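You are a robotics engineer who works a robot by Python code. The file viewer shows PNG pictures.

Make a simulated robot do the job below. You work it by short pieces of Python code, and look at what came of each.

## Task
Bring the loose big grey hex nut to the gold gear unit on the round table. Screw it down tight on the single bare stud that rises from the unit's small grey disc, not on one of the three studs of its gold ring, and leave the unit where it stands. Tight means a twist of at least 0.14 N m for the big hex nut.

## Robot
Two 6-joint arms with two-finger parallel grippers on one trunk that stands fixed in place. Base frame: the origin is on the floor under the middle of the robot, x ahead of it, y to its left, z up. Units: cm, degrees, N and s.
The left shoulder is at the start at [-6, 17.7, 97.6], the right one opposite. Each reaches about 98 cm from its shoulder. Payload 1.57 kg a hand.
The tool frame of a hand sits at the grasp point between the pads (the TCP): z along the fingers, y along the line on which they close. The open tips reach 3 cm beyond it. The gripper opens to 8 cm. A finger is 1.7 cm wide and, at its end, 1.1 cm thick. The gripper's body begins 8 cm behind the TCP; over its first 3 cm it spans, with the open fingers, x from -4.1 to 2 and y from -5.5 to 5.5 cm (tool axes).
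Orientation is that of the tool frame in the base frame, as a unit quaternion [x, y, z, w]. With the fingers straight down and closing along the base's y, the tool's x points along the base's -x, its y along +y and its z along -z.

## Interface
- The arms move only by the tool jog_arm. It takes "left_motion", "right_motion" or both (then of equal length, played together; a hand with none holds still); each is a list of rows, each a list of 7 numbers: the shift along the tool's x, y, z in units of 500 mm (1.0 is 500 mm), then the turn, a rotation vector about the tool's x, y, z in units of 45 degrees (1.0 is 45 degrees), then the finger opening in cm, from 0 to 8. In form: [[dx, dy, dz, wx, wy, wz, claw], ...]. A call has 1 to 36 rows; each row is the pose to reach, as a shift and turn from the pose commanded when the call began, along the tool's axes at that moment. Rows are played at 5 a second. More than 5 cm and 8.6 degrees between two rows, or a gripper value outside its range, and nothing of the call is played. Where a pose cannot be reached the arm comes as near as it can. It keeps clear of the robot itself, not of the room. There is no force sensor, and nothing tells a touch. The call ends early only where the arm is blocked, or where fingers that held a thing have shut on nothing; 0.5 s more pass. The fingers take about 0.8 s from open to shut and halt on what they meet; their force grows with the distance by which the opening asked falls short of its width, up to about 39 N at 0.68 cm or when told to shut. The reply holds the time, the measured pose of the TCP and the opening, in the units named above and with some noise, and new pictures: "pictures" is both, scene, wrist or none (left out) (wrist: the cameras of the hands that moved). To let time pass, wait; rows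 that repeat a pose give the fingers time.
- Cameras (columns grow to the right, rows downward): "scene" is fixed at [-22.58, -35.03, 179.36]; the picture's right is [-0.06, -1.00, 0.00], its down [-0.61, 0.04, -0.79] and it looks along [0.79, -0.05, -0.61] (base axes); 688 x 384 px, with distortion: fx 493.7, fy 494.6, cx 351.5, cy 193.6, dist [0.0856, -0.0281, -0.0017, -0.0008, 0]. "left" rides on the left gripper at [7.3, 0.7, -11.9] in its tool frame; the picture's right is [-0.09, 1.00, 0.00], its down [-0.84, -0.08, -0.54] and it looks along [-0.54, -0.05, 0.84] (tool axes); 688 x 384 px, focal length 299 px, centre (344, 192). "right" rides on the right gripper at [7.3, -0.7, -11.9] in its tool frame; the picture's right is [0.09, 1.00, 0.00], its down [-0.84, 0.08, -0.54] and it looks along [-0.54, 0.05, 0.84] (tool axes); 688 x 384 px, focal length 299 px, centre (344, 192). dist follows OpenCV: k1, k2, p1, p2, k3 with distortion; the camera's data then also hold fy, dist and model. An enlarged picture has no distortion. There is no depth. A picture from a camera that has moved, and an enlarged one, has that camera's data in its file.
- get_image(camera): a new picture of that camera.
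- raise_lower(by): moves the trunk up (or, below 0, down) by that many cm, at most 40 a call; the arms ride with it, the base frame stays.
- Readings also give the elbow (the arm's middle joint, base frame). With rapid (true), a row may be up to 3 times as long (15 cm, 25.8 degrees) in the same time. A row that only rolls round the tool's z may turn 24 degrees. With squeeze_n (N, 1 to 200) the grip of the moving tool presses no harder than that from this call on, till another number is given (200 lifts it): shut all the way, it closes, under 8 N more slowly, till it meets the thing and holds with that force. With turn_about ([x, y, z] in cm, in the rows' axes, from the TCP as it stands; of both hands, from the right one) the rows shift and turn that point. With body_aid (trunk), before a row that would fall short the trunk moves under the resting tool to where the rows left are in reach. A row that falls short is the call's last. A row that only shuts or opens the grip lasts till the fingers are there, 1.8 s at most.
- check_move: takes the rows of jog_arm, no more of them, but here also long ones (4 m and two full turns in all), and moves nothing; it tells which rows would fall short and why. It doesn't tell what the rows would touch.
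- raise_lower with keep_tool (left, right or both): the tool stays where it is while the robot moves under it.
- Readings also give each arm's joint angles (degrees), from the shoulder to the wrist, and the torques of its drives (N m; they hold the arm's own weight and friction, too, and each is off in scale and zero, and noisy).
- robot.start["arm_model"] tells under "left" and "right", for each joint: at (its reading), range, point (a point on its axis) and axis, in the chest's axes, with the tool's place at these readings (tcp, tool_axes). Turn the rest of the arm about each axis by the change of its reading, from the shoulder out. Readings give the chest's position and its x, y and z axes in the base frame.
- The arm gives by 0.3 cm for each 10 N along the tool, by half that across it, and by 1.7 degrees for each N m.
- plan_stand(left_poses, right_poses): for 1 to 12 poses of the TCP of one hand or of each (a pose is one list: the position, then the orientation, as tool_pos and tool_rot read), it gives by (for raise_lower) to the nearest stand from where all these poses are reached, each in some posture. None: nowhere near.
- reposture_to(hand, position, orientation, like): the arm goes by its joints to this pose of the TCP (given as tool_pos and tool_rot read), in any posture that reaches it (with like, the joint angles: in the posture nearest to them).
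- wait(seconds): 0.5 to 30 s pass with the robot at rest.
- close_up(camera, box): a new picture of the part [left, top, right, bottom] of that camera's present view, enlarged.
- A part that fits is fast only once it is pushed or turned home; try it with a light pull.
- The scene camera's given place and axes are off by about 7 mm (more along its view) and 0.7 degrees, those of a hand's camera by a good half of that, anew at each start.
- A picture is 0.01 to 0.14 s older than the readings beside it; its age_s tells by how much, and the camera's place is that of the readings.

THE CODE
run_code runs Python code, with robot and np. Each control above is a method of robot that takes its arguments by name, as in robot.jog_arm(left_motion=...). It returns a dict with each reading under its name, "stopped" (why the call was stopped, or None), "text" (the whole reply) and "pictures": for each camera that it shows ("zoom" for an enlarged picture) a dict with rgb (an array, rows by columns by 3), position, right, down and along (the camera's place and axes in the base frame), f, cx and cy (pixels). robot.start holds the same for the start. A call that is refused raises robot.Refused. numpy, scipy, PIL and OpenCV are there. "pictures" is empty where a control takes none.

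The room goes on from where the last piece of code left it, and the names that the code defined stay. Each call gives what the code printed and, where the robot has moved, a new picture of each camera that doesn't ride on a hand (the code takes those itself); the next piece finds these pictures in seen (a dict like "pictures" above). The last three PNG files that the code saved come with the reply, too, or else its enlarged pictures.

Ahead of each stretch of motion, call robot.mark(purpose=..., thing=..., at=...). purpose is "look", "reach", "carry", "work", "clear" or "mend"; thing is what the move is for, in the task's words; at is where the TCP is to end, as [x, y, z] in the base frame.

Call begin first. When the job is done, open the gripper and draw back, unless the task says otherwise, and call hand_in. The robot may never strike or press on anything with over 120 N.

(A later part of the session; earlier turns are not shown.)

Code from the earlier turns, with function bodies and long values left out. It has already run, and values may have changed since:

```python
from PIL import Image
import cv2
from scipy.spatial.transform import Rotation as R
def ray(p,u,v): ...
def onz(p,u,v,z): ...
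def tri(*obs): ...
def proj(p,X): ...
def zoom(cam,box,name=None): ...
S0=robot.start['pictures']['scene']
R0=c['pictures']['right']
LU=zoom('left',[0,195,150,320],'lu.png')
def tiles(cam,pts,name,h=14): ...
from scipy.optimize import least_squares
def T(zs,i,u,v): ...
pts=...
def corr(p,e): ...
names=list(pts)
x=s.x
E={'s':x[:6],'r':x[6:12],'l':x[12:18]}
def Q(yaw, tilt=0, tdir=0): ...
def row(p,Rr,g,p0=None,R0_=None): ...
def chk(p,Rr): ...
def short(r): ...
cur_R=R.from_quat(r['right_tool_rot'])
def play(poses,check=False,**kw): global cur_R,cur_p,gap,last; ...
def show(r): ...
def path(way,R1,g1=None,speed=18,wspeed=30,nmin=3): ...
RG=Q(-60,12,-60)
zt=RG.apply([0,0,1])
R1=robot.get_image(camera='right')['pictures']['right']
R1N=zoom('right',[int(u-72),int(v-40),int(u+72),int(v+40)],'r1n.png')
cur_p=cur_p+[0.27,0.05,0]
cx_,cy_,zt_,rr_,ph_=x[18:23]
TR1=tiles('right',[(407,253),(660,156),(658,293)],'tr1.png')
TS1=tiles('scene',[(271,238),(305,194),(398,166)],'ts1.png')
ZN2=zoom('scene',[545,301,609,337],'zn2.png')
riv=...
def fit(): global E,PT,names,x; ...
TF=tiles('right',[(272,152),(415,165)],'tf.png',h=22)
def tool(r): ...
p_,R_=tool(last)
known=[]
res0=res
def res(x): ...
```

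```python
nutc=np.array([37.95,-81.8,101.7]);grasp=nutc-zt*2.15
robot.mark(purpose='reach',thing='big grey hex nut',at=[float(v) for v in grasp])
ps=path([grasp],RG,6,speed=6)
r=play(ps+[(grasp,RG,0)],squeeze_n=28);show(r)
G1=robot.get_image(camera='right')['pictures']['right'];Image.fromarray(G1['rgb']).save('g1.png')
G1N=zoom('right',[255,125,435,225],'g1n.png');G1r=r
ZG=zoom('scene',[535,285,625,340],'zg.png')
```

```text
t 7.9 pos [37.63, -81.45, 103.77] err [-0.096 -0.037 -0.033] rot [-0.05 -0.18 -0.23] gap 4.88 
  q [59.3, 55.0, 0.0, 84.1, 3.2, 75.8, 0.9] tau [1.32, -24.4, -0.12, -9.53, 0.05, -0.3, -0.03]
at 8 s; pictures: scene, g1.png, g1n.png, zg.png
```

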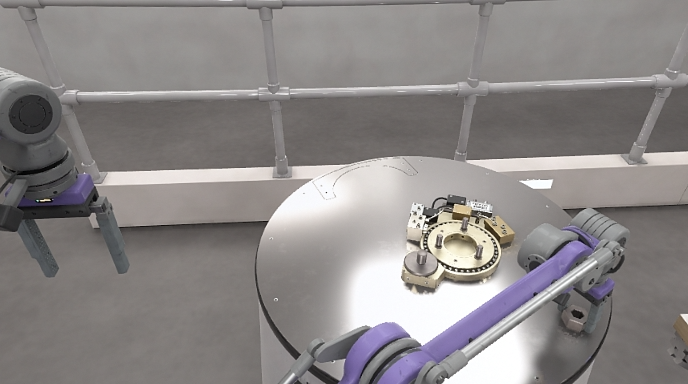

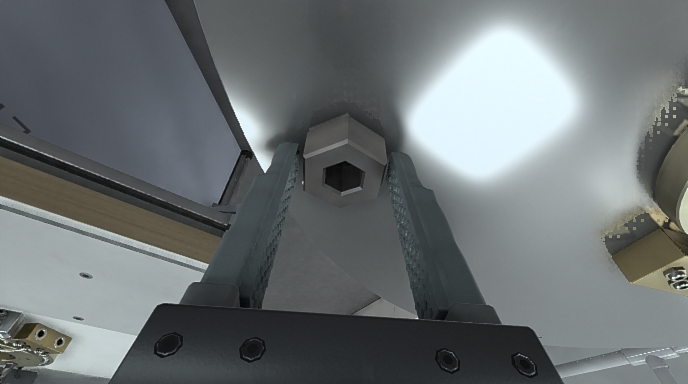

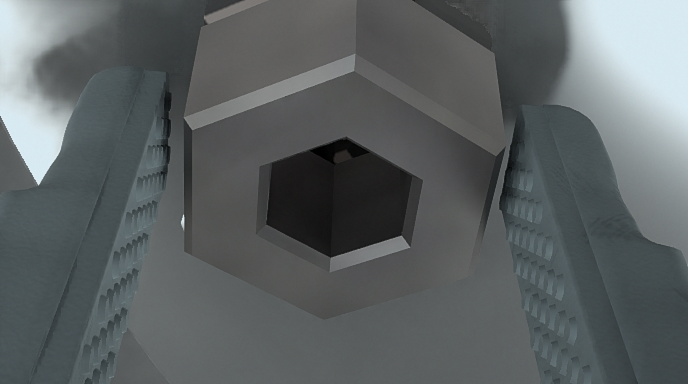

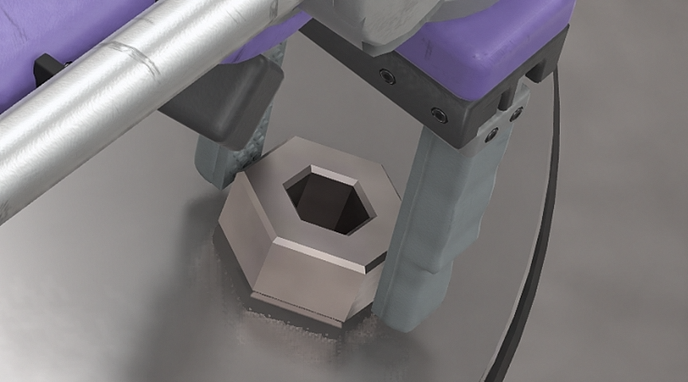

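```python
r=robot.get_image(camera='right');print(r['text']);print(r.keys())
G2N=zoom('right',[245,105,445,217],'g2n.png')
ZG=zoom('scene',[535,285,625,340],'zg.png')
```

```text
taken
dict_keys(['stopped', 'text', 'taken', 'pictures'])
at 8 s; pictures: g2n.png, zg.png
```

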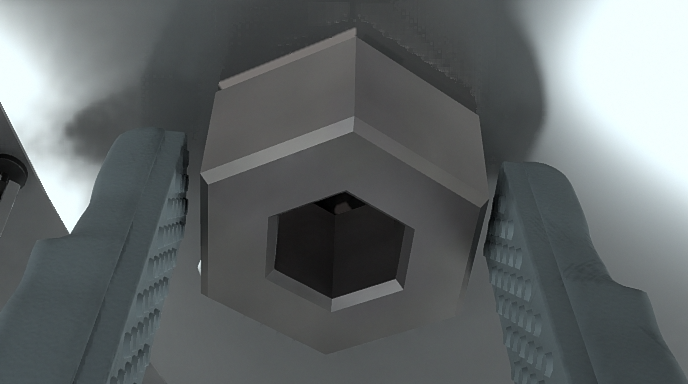

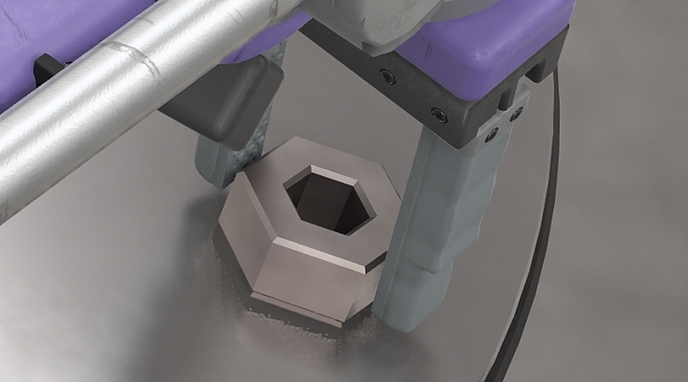

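```python
print(last['text'])
r=robot.wait(seconds=0.5);show(r)
G2N=zoom('right',[245,105,445,217],'g2n.png')
```

```text
clock: 7.9
left_tool_pos: [28.63, -1.65, 132.14]
left_tool_rot: [-0.001, 1.0, -0.001, 0.0]
left_finger_gap: 7.99
left_joint angles: [-35.6, -5.7, 0.0, 57.2, -2.2, 86.9, 35.6]
left_joint torques: [-0.53, -9.57, 0.3, -10.17, 0.02, 0.06, -0.02]
left_elbow: [-2.2, 19.66, 139.01]
right_tool_pos: [37.63, -81.45, 103.77]
right_tool_rot: [0.499, 0.86, -0.052, 0.092]
right_finger_gap: 4.88
right_joint angles: [59.3, 55.0, 0.0, 84.1, 3.2, 75.8, 0.9]
right_joint torques: [1.32, -24.4, -0.12, -9.53, 0.05, -0.3, -0.03]
right_elbow: [13.94, -41.97, 123.28]
right joints allow a turn about the tool's z of: [170.0, -170.0]
trunk travel left (down, up): [-32.8, 0.0]
chest position: [-4.65, -0.1, 105.07]
chest axes: [[0.9978, 0.0, -0.0666], [0.0, 1.0, 0.0], [0.0666, 0.0, 0.9978]]
t 8.4 pos [37.63, -81.45, 103.77] err [-0.096 -0.037 -0.033] rot [-0.05 -0.18 -0.23] gap 4.88 
  q [59.3, 55.0, 0.0, 84.1, 3.2, 75.8, 0.9] tau [1.27, -24.45, -0.14, -9.42, -0.02, -0.34, -0.03]
at 8 s; pictures: scene, g2n.png
```

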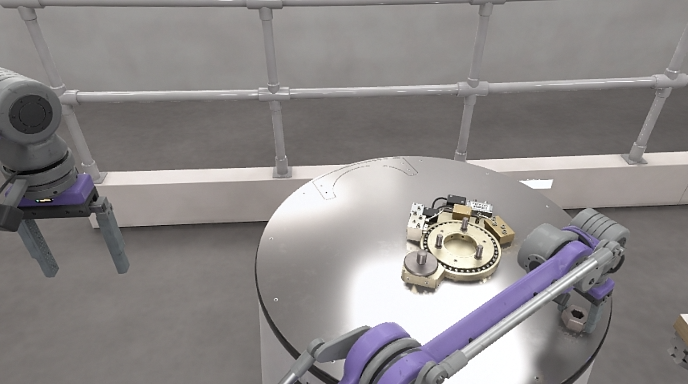

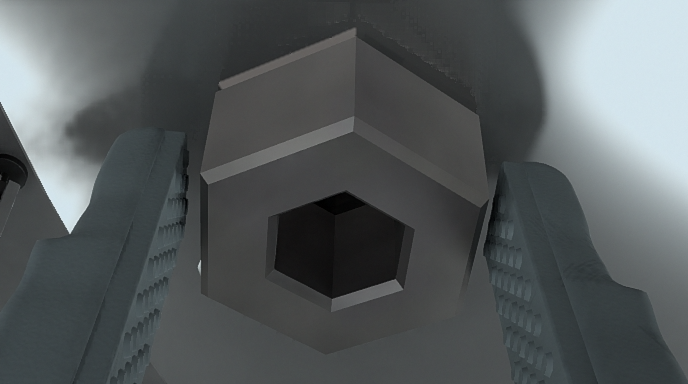

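```python
ZN3=zoom('scene',[545,301,609,337])
Image.fromarray(np.vstack([ZN2['rgb'],ZN3['rgb']])).save('cmp.png')
AZ=[60,0,-60,-120,180,120]
def hexp(r_,z=0): return np.array([[r_*np.cos(np.radians(a_)),r_*np.sin(np.radians(a_)),z] for a_ in AZ])
C=np.mean([PT[n] for n in PT if n[0] in 'th'],0)
rt=np.mean([np.linalg.norm((PT['t%d'%a_]-C)[:2]) for a_ in AZ]);rh=np.mean([np.linalg.norm((PT['h%d'%a_]-C)[:2]) for a_ in AZ]);print(rt,rh)
def nutpose(p,top,hole,c0,yaw0=0,cam='r'):
    pc=corr(p,E[cam]);M=np.vstack([hexp(rt),hexp(rh)]);uv=list(top)+list(hole)
    def f(y):
        Rn=R.from_rotvec([y[3],y[4],0])*R.from_rotvec([0,0,y[5]])
        return np.concatenate([proj(pc,y[:3]+Rn.apply(m))-o for m,o in zip(M,uv) if o is not None])
    s=least_squares(f,np.r_[c0,0,0,np.radians(yaw0)]);print('nut top',s.x[:3],'tilt,yaw',np.degrees(s.x[3:]),'rms',np.sqrt(np.mean(s.fun**2)))
    return s.x
n1=nutpose(R1N,[(499,157),(478,295),(336,345),(208,271),(211,131),(363,67)],[(429,184),(419,260),(342,290),(270,247),(274,170),(356,137)],C)
n2=nutpose(G2N,[(481,209),(457,316),(327,353),(208,295),(209,185),(353,131)],[(415,230),(404,289),(331,311),(265,276),(269,216),(346,190)],C)
```

```text
2.33698307894304 1.2715446577815284
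nut top [ 38.008 -81.908 102.48 ] tilt,yaw [ 0.613 -0.123  0.324] rms 0.7709820673589302
nut top [ 38.043 -81.936 102.44 ] tilt,yaw [ 1.159 -0.087  0.255] rms 0.7387083368100028
at 8 s; pictures: cmp.png
```

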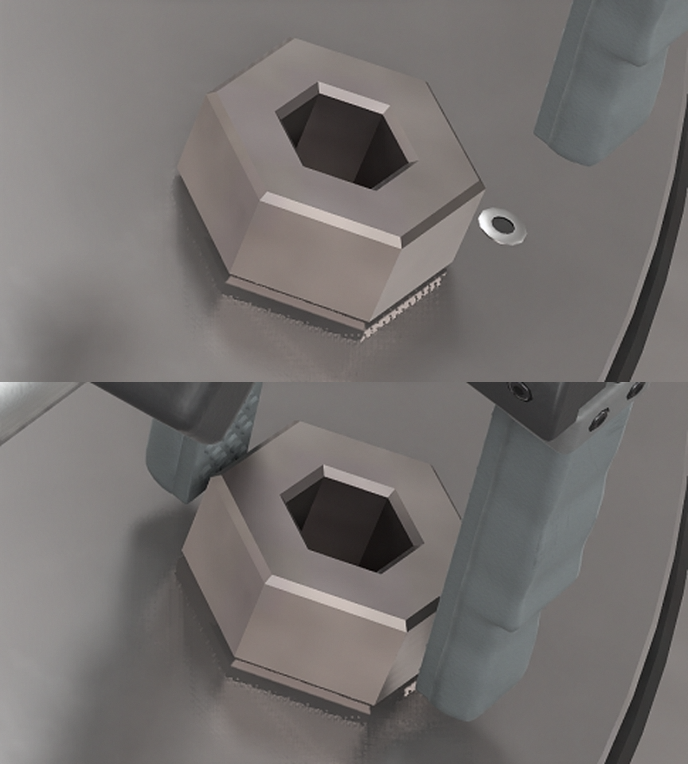

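```python
p_,R_=tool(last)
nt=R_.inv().apply(n2[:3]-p_);print('nut top in tool',nt)
lift=cur_p+[0.2,1.6,4.5]
robot.mark(purpose='carry',thing='big grey hex nut',at=[float(v) for v in lift])
ps=path([lift],RG,0,speed=6);print(play(ps,check=True))
r=play(ps);show(r)
G3N=zoom('right',[245,105,445,217],'g3n.png')
for z in (115,111,107):
  for y_ in (120,90,60,-120,-150,-180,-200):
    Rr=Q(y_,12,y_);print(z,y_,short(chk(np.array([52,-54.1,z-1.33])-Rr.apply(nt),Rr))[:80])
```

```text
nut top in tool [-0.333  0.115  1.432]
every row is in reach
t 9.6 pos [37.98, -79.88, 108.37] err [ 0.054 -0.067  0.067] rot [-0.05 -0.18 -0.23] gap 4.88 
  q [58.6, 52.5, 0.0, 77.9, 3.1, 75.8, 1.6] tau [1.13, -24.1, -0.09, -9.88, -0.08, -0.41, 0.01]
115 120 the arm is stretched; short by 7.1 cm and 43.0 degrees; no clear posture reaches
115 90 the arm is stretched; short by 1.1 cm and 6.0 degrees; no clear posture reaches 
115 60 every row is in reach
115 -120 every row is in reach
115 -150 every row is in reach
115 -180 the arm is stretched; short by 5.8 cm and 23.0 degrees; no clear posture reaches
115 -200 the arm is stretched; short by 9.5 cm and 44.0 degrees; no clear posture reaches
111 120 every row is in reach
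111 90 every row is in reach
111 60 every row is in reach
111 -120 every row is in reach
111 -150 every row is in reach
111 -180 every row is in reach
111 -200 the arm is stretched; short by 1.2 cm and 5.0 degrees; no clear posture reaches 
107 120 every row is in reach
107 90 every row is in reach
107 60 every row is in reach
107 -120 every row is in reach
107 -150 every row is in reach
107 -180 every row is in reach
107 -200 every row is in reach
at 10 s; pictures: scene, g3n.png
```

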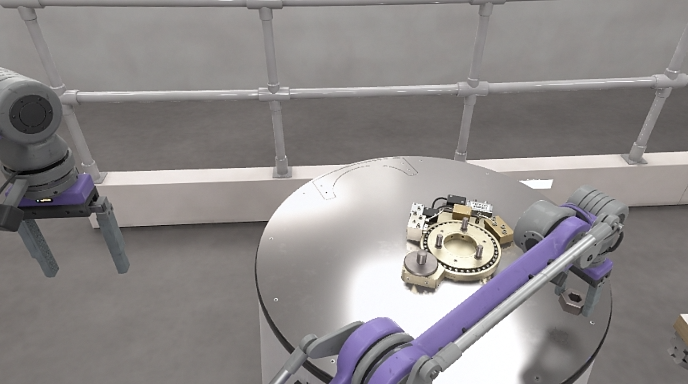

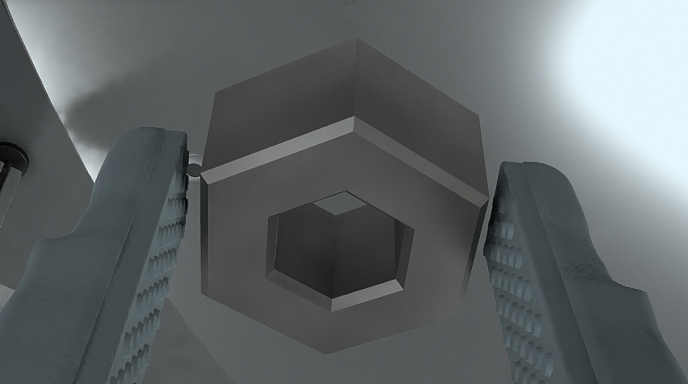

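```python
def npose(c,ztop,yaw,g=0):
    Rr=Q(yaw,12,yaw);return (np.array([c[0],c[1],ztop])-Rr.apply(nt),Rr,g)
stud=np.array([52.05,-54.1])
pa,Ra,_=npose(stud,113,60)
ps=path([[43,-69,114],pa],Ra,0,speed=14,wspeed=30);print(len(ps),pa,[p[0].round(1) for p in ps[::3]])
t=play(ps,check=True);print(t)
if 'every' in t:
    robot.mark(purpose='carry',thing='big grey hex nut',at=[float(v) for v in pa])
    r=play(ps);show(r);Ar=r
    A1=robot.get_image(camera='right')['pictures']['right'];Image.fromarray(A1['rgb']).save('a1.png')
    A1N=zoom('right',[245,105,445,217])
    A1S=zoom('right',[245,20,445,132]);Image.fromarray(np.vstack([A1S['rgb'],A1N['rgb']])).save('a1s.png')
    AS=zoom('scene',[365,215,490,285]);AL=zoom('left',[0,205,110,267]);Image.fromarray(np.vstack([AS['rgb'],AL['rgb']])).save('as.png')
```

```text
20 [ 51.837 -54.697 114.332] [array([ 38.1, -79.3, 108.6]), array([ 39.3, -76.6, 110.3]), array([ 41.3, -72.4, 112.6]), array([ 43.8, -67.5, 114.4]), array([ 46.8, -62.5, 114.9]), array([ 49.6, -58.1, 114.7]), array([ 51.5, -55.2, 114.4])]
every row is in reach
t 13.9 pos [52.02, -54.72, 114.21] err [ 0.183 -0.023 -0.122] rot [-0.05  0.05 -0.17] gap 4.88 
  q [39.8, 43.9, 0.0, 72.3, 14.2, 89.1, -100.1] tau [0.94, -22.4, -0.09, -9.78, 0.3, -0.02, 0.03]
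at 14 s; pictures: scene, a1.png, a1s.png, as.png
```

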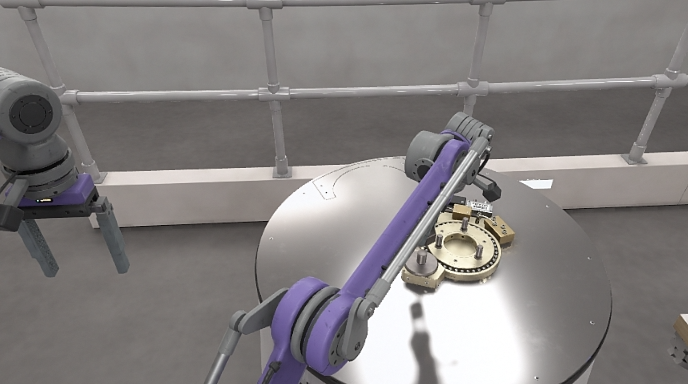

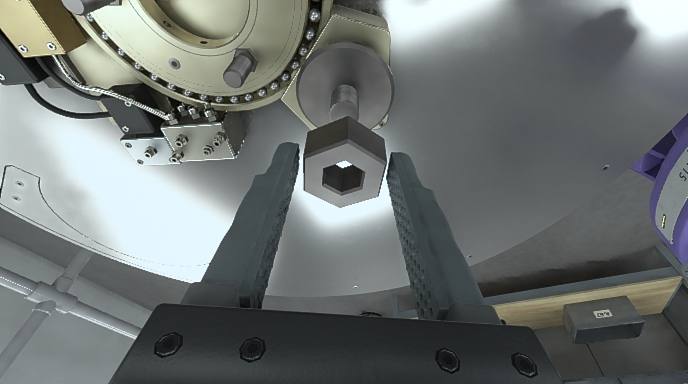

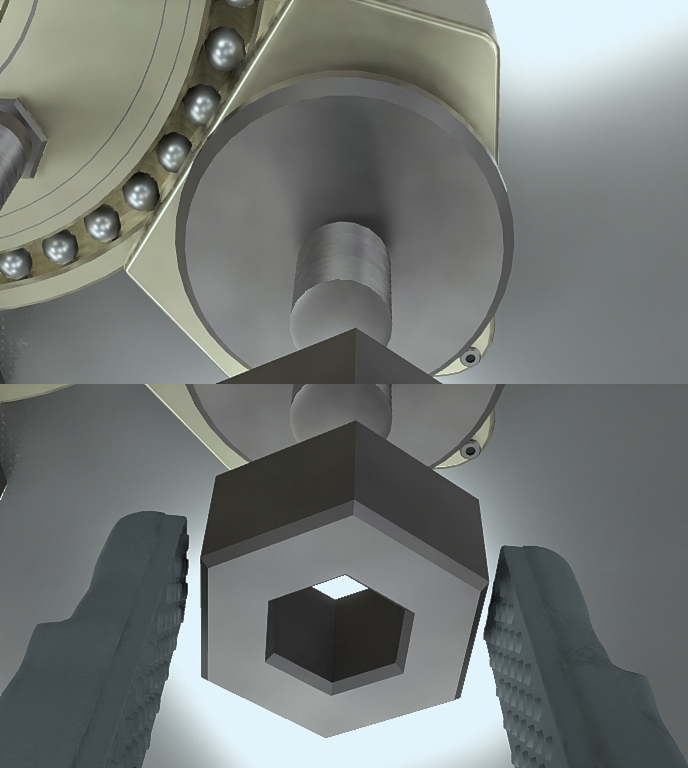

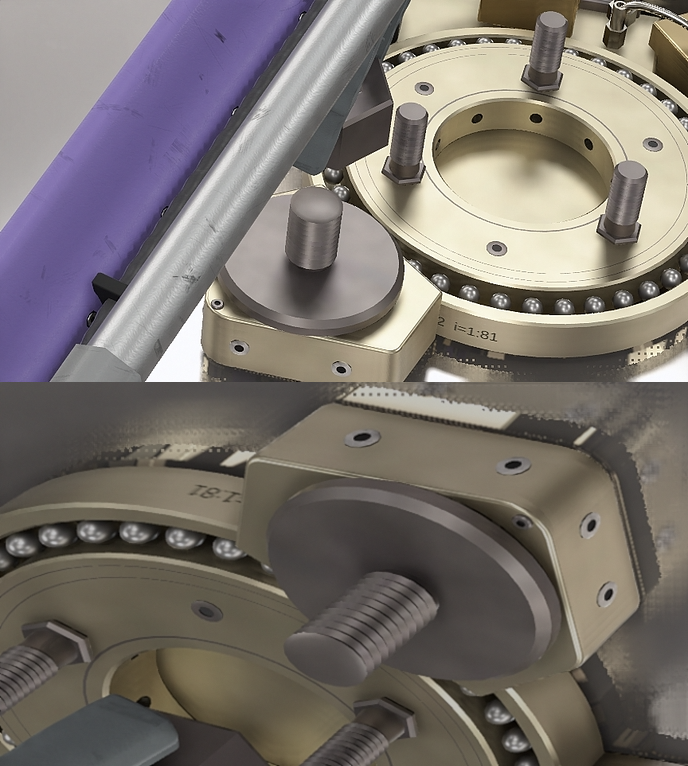

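```python
TA=tiles('right',[(174,63),(605,167),(470,256),(355,287)],'ta.png')
A1Z=zoom('right',[290,72,400,134],'a1z.png')
cx_,cy_,zt_,rr_,ph_=x[18:23]
for k in (0,1,2,11):
    t=np.radians(ph_+30*k);print(k,proj(corr(A1,E['r']),[cx_+rr_*np.cos(t),cy_+rr_*np.sin(t),zt_]))
ZS2=zoom('scene',[398,246,448,280],'zs2.png')
```

```text
[(384, 688, 3), (384, 688, 3), (384, 688, 3), (384, 688, 3)]
0 [355.869 286.502]
1 [470.073 255.183]
2 [604.334 166.996]
11 [244.45  285.449]
at 14 s; pictures: ta.png, a1z.png, zs2.png
```

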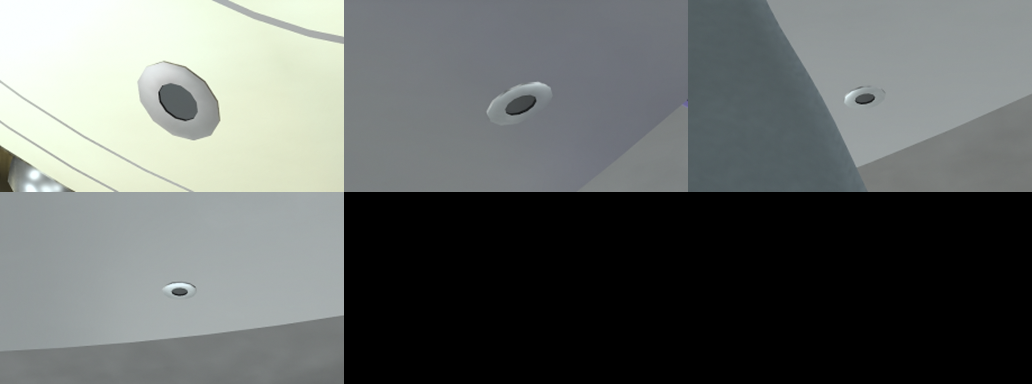

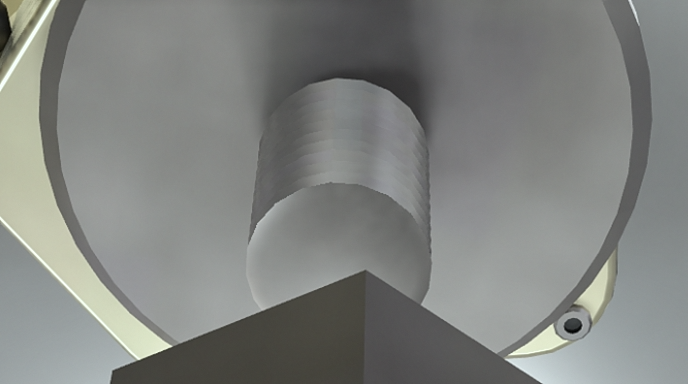

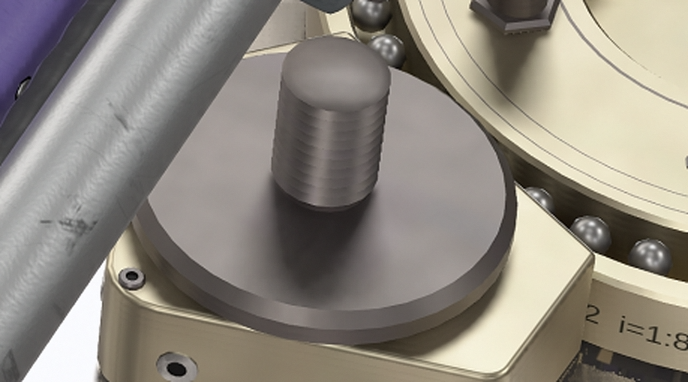

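```python
riv+=[('r',2,T(TA,1,519.5,103)),('r',1,T(TA,2,864.5,97)),('r',0,T(TA,3,179.5,290))]
pts['rsL'].append(('r',T(TA,0,178.5,101)))
pts['sm']=[('s',(ZS2,132,277)),('r',(A1Z,573,324)),('l',(LU,260,100))]
pts['stud']=[('s',(ZS2,336,74)),('r',(A1Z,339,260)),('l',(AL,326,277))]
pts.pop('disc')
fit()
circ=[('r',A1Z,'t',[(247,255),(255,226),(280,199),(333,182),(380,192),(412,218),(431,262),(423,297),(256,298)]),
('s',ZS2,'t',[(281,72),(336,37),(391,76),(335,111),(296,48),(376,100)]),
('r',A1S,'d',[(185,240),(197,188),(232,140),(290,104),(350,95),(410,107),(465,149),(497,205),(503,250),(490,310),(455,353),(196,300),(235,357)]),
('s',ZS2,'d',[(148,200),(178,250),(245,295),(330,311),(410,298),(475,255),(505,190),(488,135),(440,90)])]
def cf(y):
    o=[]
    for c_,p,k,uv in circ:
        z,r_=(y[2],y[3]) if k=='t' else (y[4],y[5])
        o+=[np.linalg.norm(onz(corr(p,E[c_]),*q,z)[:2]-y[:2])-r_ for q in uv]
    return np.array(o)
s=least_squares(cf,[52,-54,106.8,1,103.7,3.5]);print(s.x,s.fun.round(2));SF=s.x
n3=nutpose(A1N,[(481,209),(457,316),(327,353),(208,295),(209,185),(353,131)],[(415,230),(404,289),(331,311),(265,276),(269,216),(346,190)],[52,-54,113],120)
n2=nutpose(G2N,[(481,209),(457,316),(327,353),(208,295),(209,185),(353,131)],[(415,230),(404,289),(331,311),(265,276),(269,216),(346,190)],C)
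n1=nutpose(R1N,[(499,157),(478,295),(336,345),(208,271),(211,131),(363,67)],[(429,184),(419,260),(342,290),(270,247),(274,170),(356,137)],C)
p_,R_=tool(Ar);print(R_.inv().apply(n3[:3]-p_))
```

```text
14.703606196769044 [[-0.948 -0.71   0.271  0.137  0.123 -0.125]
 [ 0.005  0.108 -0.623  0.25   0.022 -0.334]
 [-0.384 -0.058 -0.047  0.161 -0.173 -0.06 ]] [ 59.981 -56.887 100.442  36.181  81.533] [0.039 0.034 0.144 0.035 0.069]
stud [ 52.104 -54.209 106.621] [0.066 0.075 0.172]
ss1 [ 49.513 -51.048 101.711] [0.125 0.157 0.206]
ss2 [ 48.192 -54.801 101.737] [0.119 0.159 0.202]
rs [ 53.131 -61.866 102.89 ] [0.136 0.175 0.202]
rsR [ 58.703 -69.771 102.831] [0.081 0.044 0.147]
rsL [ 62.804 -61.11  102.794] [0.069 0.038 0.159]
c1 [ 36.761 -79.754 102.506] [0.134 0.223 0.246]
c0 [ 39.015 -79.57  102.697] [0.15  0.231 0.252]
b1 [ 36.655 -79.609 100.606] [0.138 0.228 0.26 ]
b0 [ 39.004 -79.543 100.64 ] [0.055 0.061 0.173]
b2 [ 35.499 -81.726 100.51 ] [0.045 0.069 0.175]
t60 [ 39.057 -79.733 102.787] [0.17  0.168 0.417]
t0 [ 40.356 -81.812 102.567] [0.232 0.249 0.489]
t-60 [ 39.127 -83.803 102.636] [0.161 0.235 0.392]
t-120 [ 36.791 -83.758 102.7  ] [0.094 0.182 0.315]
t180 [ 35.632 -81.736 102.77 ] [0.074 0.143 0.299]
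t120 [ 36.776 -79.756 102.788] [0.099 0.132 0.335]
h60 [ 38.553 -80.663 102.726] [0.151 0.177 0.398]
h0 [ 39.211 -81.771 102.691] [0.176 0.214 0.424]
h-60 [ 38.598 -82.874 102.689] [0.148 0.214 0.386]
h-120 [ 37.288 -82.82  102.776] [0.109 0.184 0.339]
h180 [ 36.649 -81.721 102.793] [0.095 0.158 0.326]
h120 [ 37.298 -80.661 102.743] [0.112 0.154 0.351]
sm [ 50.538 -50.266 103.112] [0.035 0.046 0.145]
2.175543423320613
[ 52.161 -54.112 106.627   1.014 103.915   3.457] [-0.    0.03  0.04  0.04  0.03  0.01  0.02 -0.01 -0.03  0.02  0.    0.01
 -0.04 -0.03 -0.07 -0.01 -0.   -0.01  0.03  0.05  0.08  0.03  0.02  0.
  0.02 -0.05 -0.02  0.02 -0.02  0.04  0.08 -0.   -0.1  -0.16 -0.03  0.02
  0.  ]
nut top [ 52.075 -54.023 113.058] tilt,yaw [ -0.624   1.116 120.2  ] rms 0.7379126550870168
nut top [ 38.036 -81.881 102.493] tilt,yaw [ 1.133 -0.117  0.27 ] rms 0.7387081389832078
nut top [ 38.005 -81.857 102.533] tilt,yaw [ 0.587 -0.153  0.339] rms 0.7709821117709126
[-0.379  0.302  1.257]
at 14 s; pictures: none, as the robot has not moved
```

```python
def cam2tool(p):
    M=np.array([p['right'],p['down'],p['along']]).T
    return np.array(p['position'])+M@OFF
M0=np.array([R0['right'],R0['down'],R0['along']]).T;OFF=M0.T@(np.array(robot.start['right_tool_pos'])-R0['position'])
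print(cam2tool(A1),cam2tool(A1N),cam2tool(A1Z),Ar['right_tool_pos'],cur_p,cam2tool(G2N))
stud=np.array([52.14,-54.16])
pb,Rb,_=npose(stud,109.4,60)
robot.mark(purpose='carry',thing='big grey hex nut',at=[float(v) for v in pb])
r=play(path([pb],Rb,0,speed=4));show(r)
def look(tag):
    a_=zoom('right',[245,70,445,217]);b_=zoom('scene',[392,232,456,276]);c_=zoom('left',[0,212,75,262])
    ims=[cv2.resize(z['rgb'],(int(z['rgb'].shape[1]*384/z['rgb'].shape[0]),384)) for z in (a_,b_,c_)]
    for z,n in zip((a_,b_,c_),'rsl'): Image.fromarray(z['rgb']).save(f'{tag}_{n}.png')
    return a_,b_,c_
B=look('b');print(cam2tool(B[0]))
```

```text
[ 51.742 -54.577 114.474] [ 51.742 -54.577 114.474] [ 51.742 -54.577 114.474] [52.02, -54.72, 114.21] [ 51.837 -54.697 114.332] [ 37.722 -81.315 103.907]
t 15.3 pos [51.86, -54.81, 110.8] err [-0.067 -0.053  0.068] rot [-0.2   0.09 -0.17] gap 4.88 
  q [39.8, 42.1, 0.0, 80.3, 14.2, 89.1, -100.0] tau [0.72, -21.65, -0.12, -9.78, 0.22, 0.05, 0.01]
[ 51.886 -54.756 110.953]
at 15 s; pictures: scene, b_r.png, b_s.png, b_l.png
```

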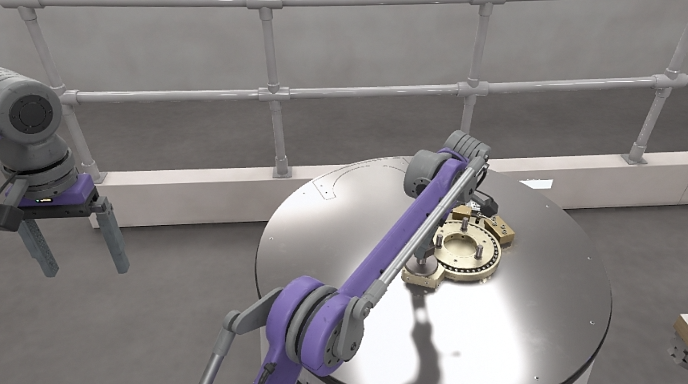

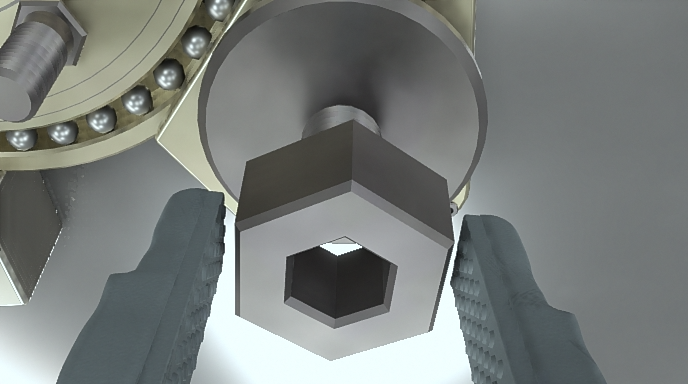

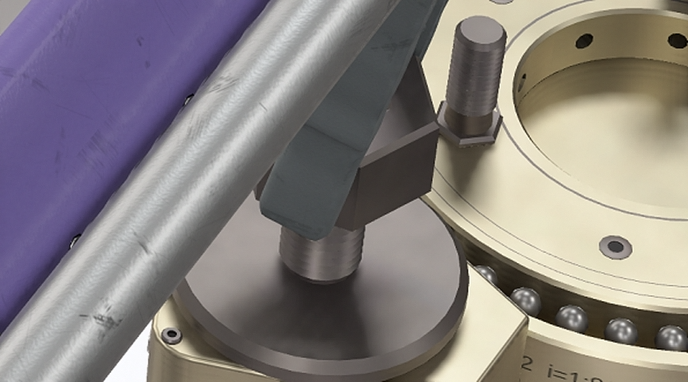

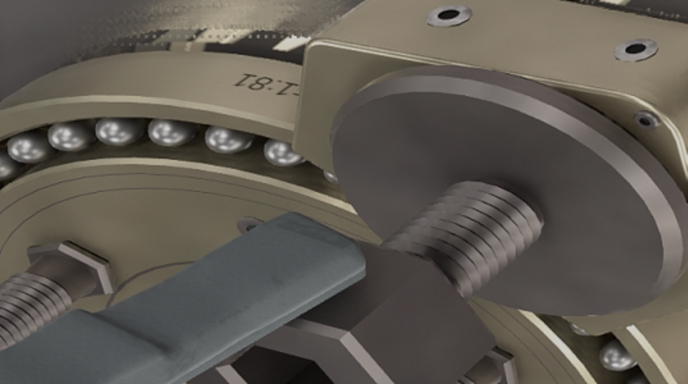

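```python
def overlay(p,cam,c,ztop,yaw,name):
    im=p['rgb'].copy();pc=corr(p,E[cam])
    def poly(P,col,closed=True): cv2.polylines(im,[(np.array([proj(pc,X) for X in P])*16).astype(np.int32)],closed,col,1,cv2.LINE_AA,4)
    t=np.linspace(0,2*np.pi,60)
    for z,r_ in((SF[2],SF[3]),(SF[4],SF[5])): poly(np.c_[SF[0]+r_*np.cos(t),SF[1]+r_*np.sin(t),0*t+z],(0,255,0))
    Rz=R.from_euler('z',yaw,degrees=True);o=np.array([c[0],c[1],ztop])
    U=o+Rz.apply(hexp(2.47,-.13));L=o+Rz.apply(hexp(2.47,-2.15))
    for P in (U,L,o+Rz.apply(hexp(rh))): poly(P,(255,0,0))
    for a_,b_ in zip(U,L): poly([a_,b_],(255,0,0))
    Image.fromarray(im).save(name)
for p,cam in zip(B,'rsl'): overlay(p,cam,SF[:2],109.55,120,f'o_{cam}.png')
```

```text
at 15 s; pictures: o_r.png, o_s.png, o_l.png
```

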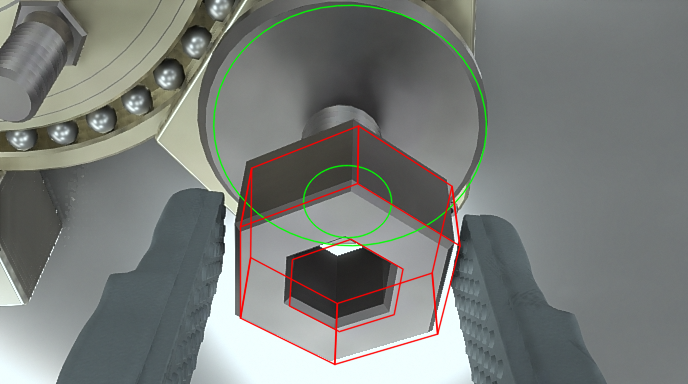

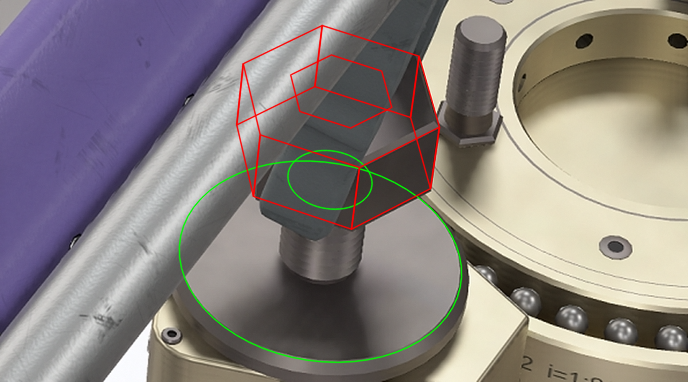

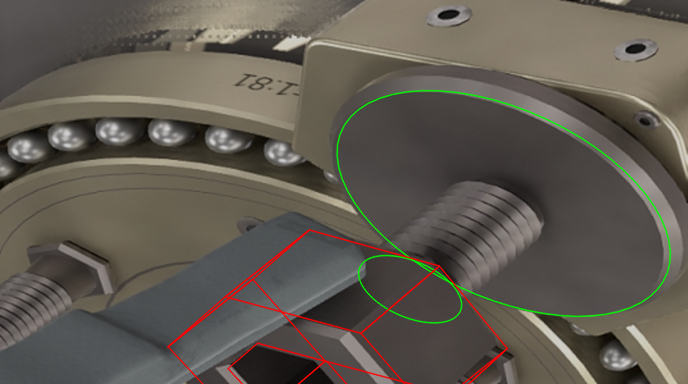

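```python
stud=np.array([52.18,-54.17])
pb,Rb,_=npose(stud,108.5,60)
robot.mark(purpose='carry',thing='big grey hex nut',at=[float(v) for v in pb])
r=play(path([pb],Rb,0,speed=1.5));show(r)
B=look('b');print(cam2tool(B[0]))
for p,cam in zip(B,'rsl'): overlay(p,cam,SF[:2],108.65,120,f'o_{cam}.png')
```

```text
t 16.3 pos [51.91, -54.76, 110.19] err [-0.057  0.007  0.358] rot [-0.1   0.15 -0.16] gap 4.88 
  q [39.7, 42.3, 0.0, 81.1, 14.2, 89.2, -99.9] tau [1.98, -19.57, -0.17, -6.81, -0.52, 0.2, -0.09]
[ 51.771 -54.683 110.559]
at 16 s; pictures: scene, o_r.png, o_s.png, o_l.png
```

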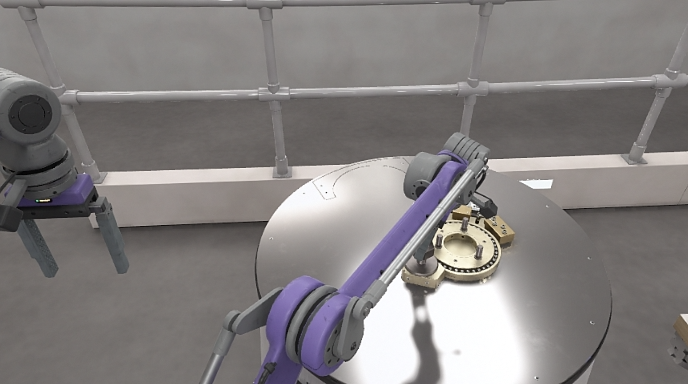

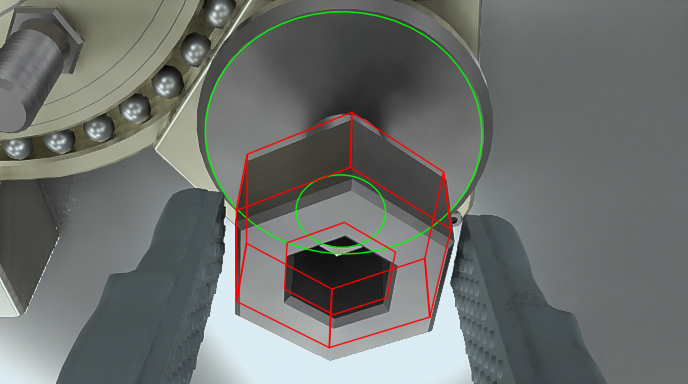

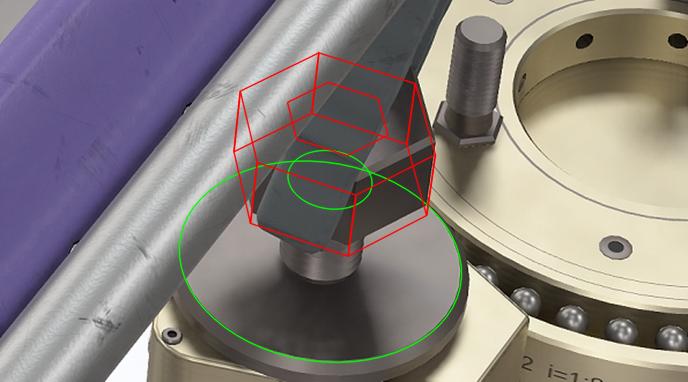

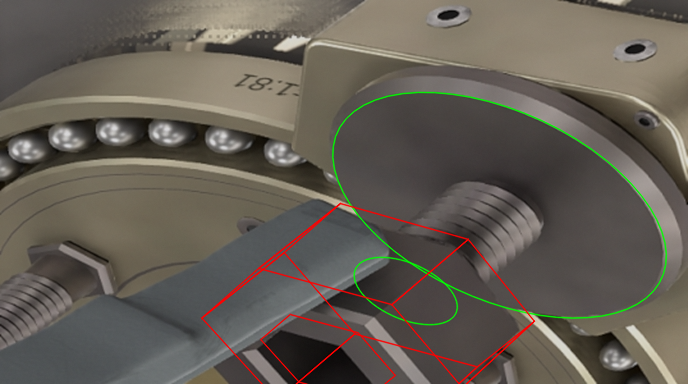

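```python
Mt=R.from_quat([0,1,0,0]).inv().as_matrix()@M0;print(Mt.T)
def intool(p,X):
    M=np.array([p['right'],p['down'],p['along']]).T
    return np.array([7.3,-0.7,-11.9])+Mt@M.T@(np.array(X)-p['position'])
print(intool(G2N,n2[:3]),intool(A1N,n3[:3]))
OFF=-Mt.T@np.array([7.3,-0.7,-11.9])
for p in (R0,R1,G2N,G3N,A1,B[0]): print(cam2tool(p))
for i in range(3): print(cam2tool(robot.get_image(camera='right')['pictures']['right']))
C1=zoom('right',[245,105,445,217],'c1.png')
C2=zoom('right',[245,60,445,172],'c2.png')
```

```text
[[ 0.093  0.996  0.001]
 [-0.837  0.079 -0.542]
 [-0.54   0.049  0.841]]
[-0.387 -0.022  1.27 ] [-0.388 -0.022  1.271]
[ 22.34  -34.74  127.949]
[ 37.573 -80.688 109.874]
[ 37.733 -81.313 103.652]
[ 37.978 -79.723 108.286]
[ 51.734 -54.569 114.219]
[ 51.763 -54.675 110.304]
[ 51.763 -54.675 110.304]
[ 51.763 -54.675 110.304]
[ 51.763 -54.675 110.304]
at 16 s; pictures: c1.png, c2.png
```

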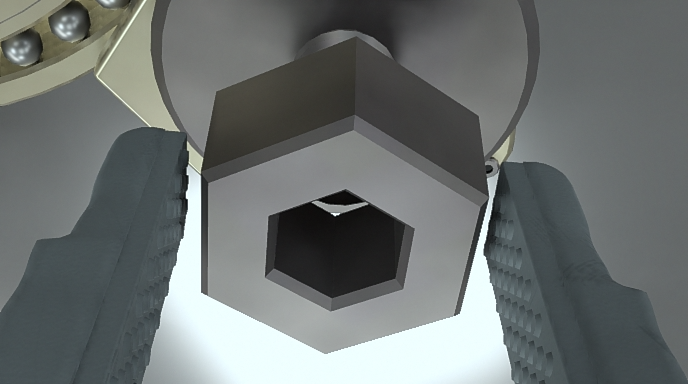

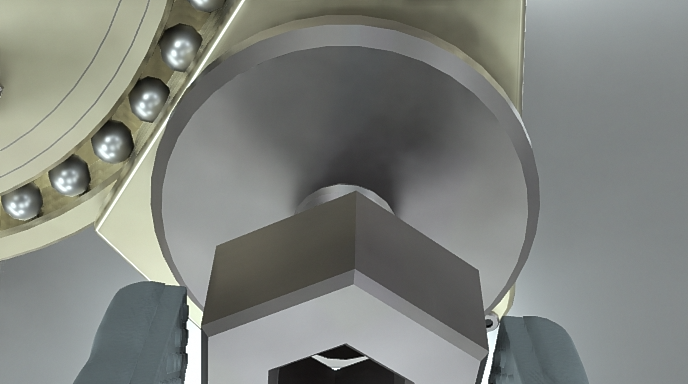

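```python
nt=np.array([-0.387,0,1.27])
c_now=cur_p+cur_R.apply(nt);print(c_now)
stud=np.array([52.26,-54.2]);zc=c_now[2];yaw=60
def turn(y1,dz,g=0,step=8.3):
    n=int(np.ceil(abs(y1-yaw)/step))
    return [npose(stud,zc+dz*i/n,yaw+(y1-yaw)*i/n,g) for i in range(1,n+1)]
ps=turn(35,0)
robot.mark(purpose='work',thing='big grey hex nut',at=[float(v) for v in ps[-1][0]])
r=play(ps);yaw=35;show(r)
B=look('b');print(cam2tool(B[0])-cur_p)
for p,cam in zip(B,'rsl'): overlay(p,cam,SF[:2],109.05,yaw+60,f'o_{cam}.png')
```

```text
[ 52.289 -54.211 108.67 ]
t 17.5 pos [51.78, -54.63, 110.28] err [ 0.046 -0.061  0.448] rot [0.11 0.11 0.36] gap 4.88 
  q [39.6, 37.1, 0.0, 85.0, 14.1, 84.2, -75.9] tau [1.37, -19.64, -0.14, -7.2, -0.5, 0.08, 0.01]
[-0.057 -0.015  0.256]
at 18 s; pictures: scene, o_r.png, o_s.png, o_l.png
```

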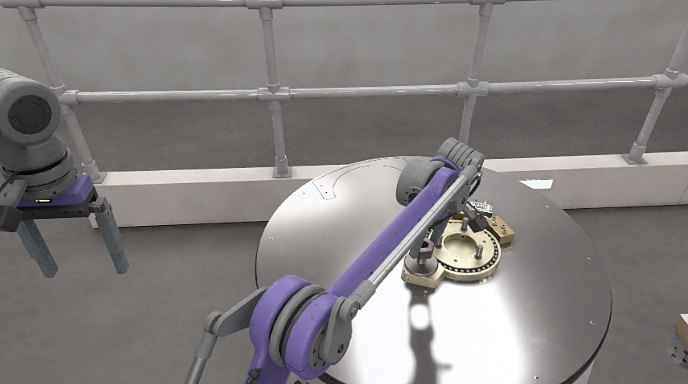

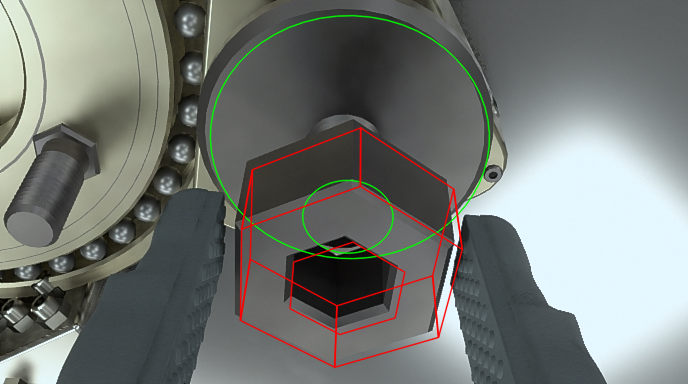

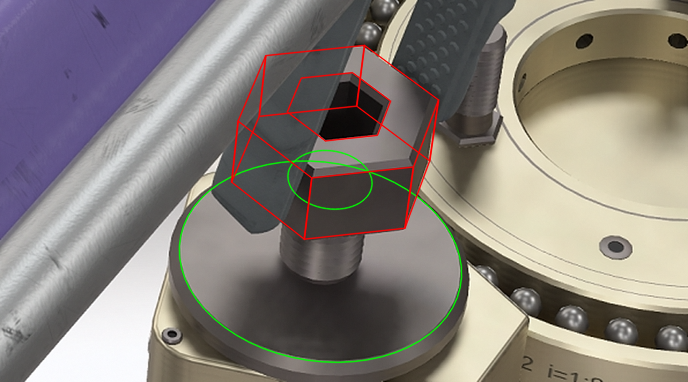

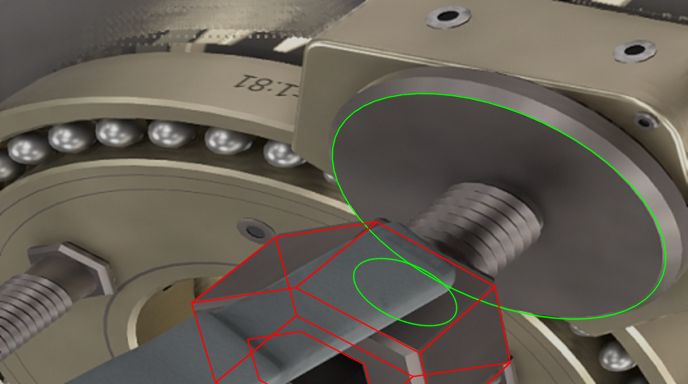

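```python
ps=turn(-90,-0.08)
robot.mark(purpose='work',thing='big grey hex nut',at=[float(v) for v in ps[-1][0]])
r=play(ps);yaw=-90;zc-=0.08;show(r)
B=look('b');print(cam2tool(B[0])-cur_p)
for p,cam in zip(B,'rsl'): overlay(p,cam,SF[:2],109.05,yaw+60,f'o_{cam}.png')
```

```text
t 21.1 pos [52.18, -53.57, 110.11] err [-0.08  -0.013  0.358] rot [-0.18 -0.29  0.36] gap 4.88 
  q [31.1, 33.9, 0.0, 86.7, -8.4, 80.4, 59.7] tau [1.84, -19.23, -0.11, -7.49, -0.12, 0.63, 0.06]
[0.066 0.158 0.229]
at 21 s; pictures: scene, o_r.png, o_s.png, o_l.png
```

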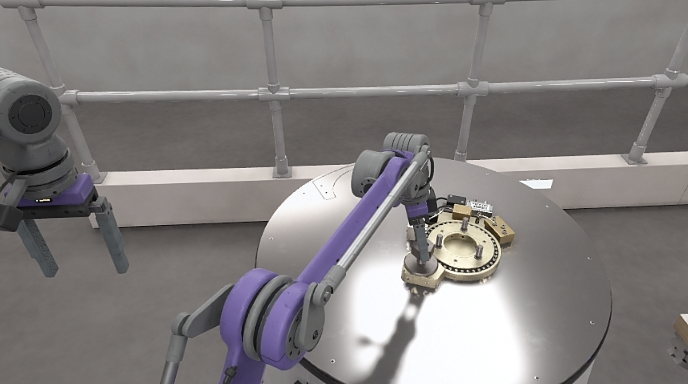

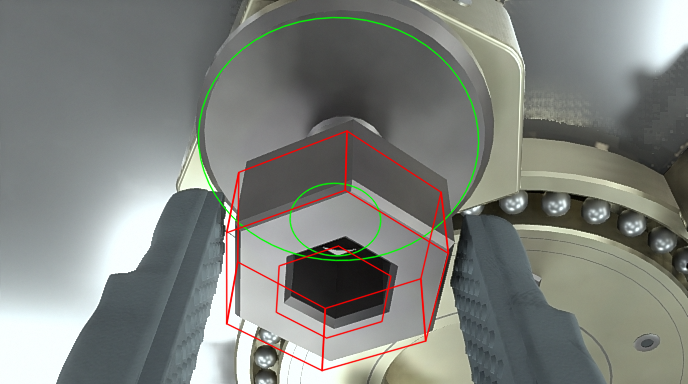

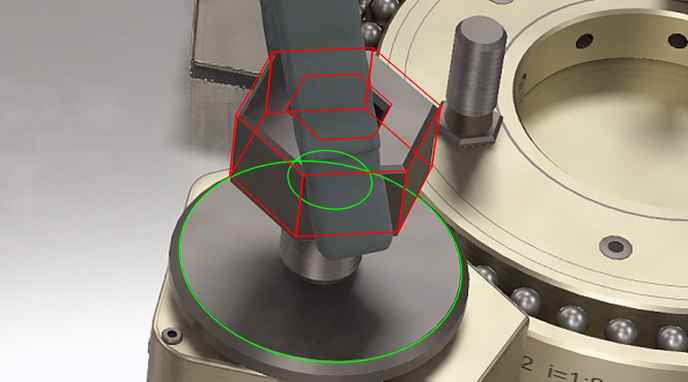

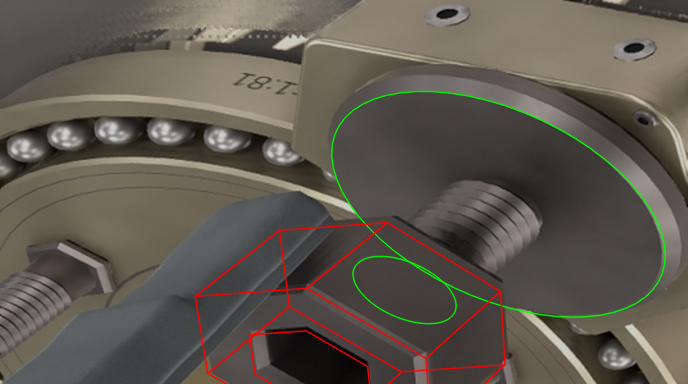

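```python
ps=turn(-195,-0.07)
t=play(ps,check=True);print(t)
if 'every' not in t:
    ps=turn(-180,-0.06);print(play(ps,check=True));y1=-180;dz=-.06
else: y1=-195;dz=-.07
robot.mark(purpose='work',thing='big grey hex nut',at=[float(v) for v in ps[-1][0]])
r=play(ps);yaw=y1;zc+=dz;show(r)
B=look('b');print(cam2tool(B[0])-cur_p)
for p,cam in zip(B,'rsl'): overlay(p,cam,SF[:2],109.05,yaw+60,f'o_{cam}.png')
```

```text
every row is in reach
t 24.3 pos [52.93, -54.42, 109.99] err [ 0.049 -0.054  0.308] rot [-0.19 -0.05  0.11] gap 4.88 
  q [33.6, 66.4, 0.0, 58.8, -2.0, 98.3, 161.2] tau [0.12, -21.45, -0.09, -13.09, 0.12, -1.85, -0.03]
[ 0.065 -0.023  0.287]
at 24 s; pictures: scene, o_r.png, o_s.png, o_l.png
```

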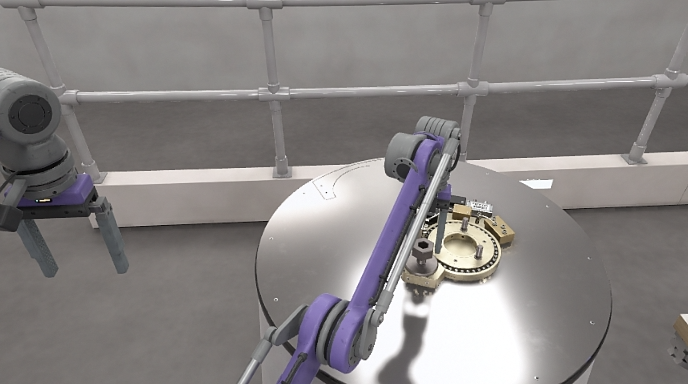

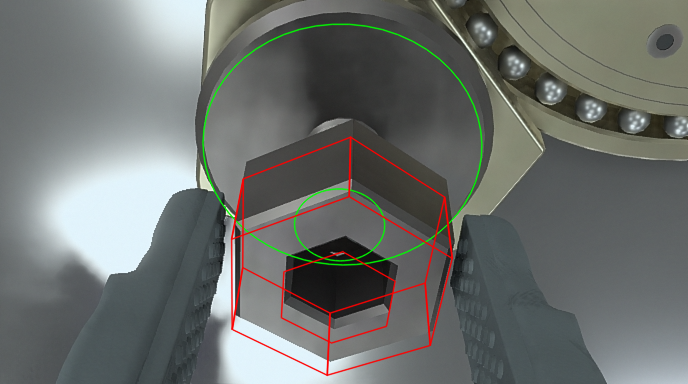

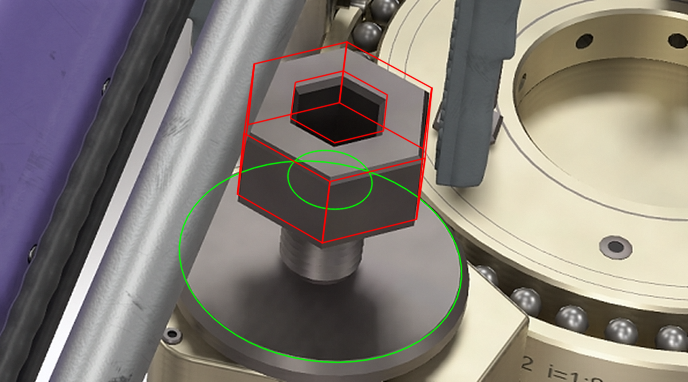

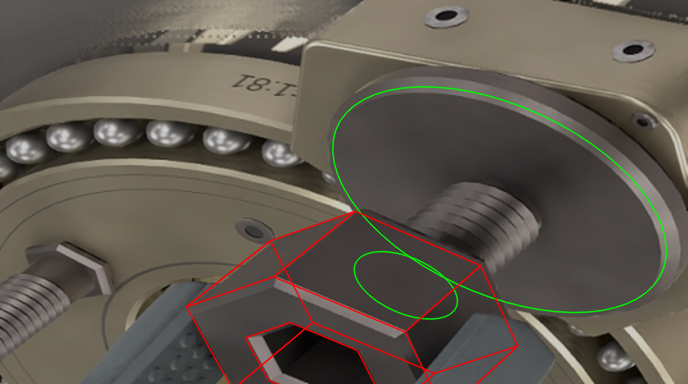

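```python
Bs0=B[1]
ps=[npose(stud,zc+0.25,yaw),npose(stud,zc+0.5,yaw)]
t=play(ps,check=True);print(t)
if 'every' in t:
    robot.mark(purpose='work',thing='big grey hex nut',at=[float(v) for v in ps[-1][0]])
    r=play(ps);zc+=.5;show(r)
    B=look('b');print(cam2tool(B[0])-cur_p)
    for p,cam in zip(B,'rsl'): overlay(p,cam,SF[:2],108.85,yaw+60,f'o_{cam}.png')
```

```text
every row is in reach
t 25.0 pos [52.97, -54.43, 110.19] err [ 0.089 -0.064  0.008] rot [ 0.01 -0.19 -0.03] gap 4.88 
  q [33.5, 62.7, 0.0, 62.5, -1.7, 98.3, 161.2] tau [0.6, -28.11, -0.14, -11.61, 0.06, -1.17, -0.01]
[ 0.181 -0.012 -0.012]
at 25 s; pictures: scene, o_r.png, o_s.png, o_l.png
```

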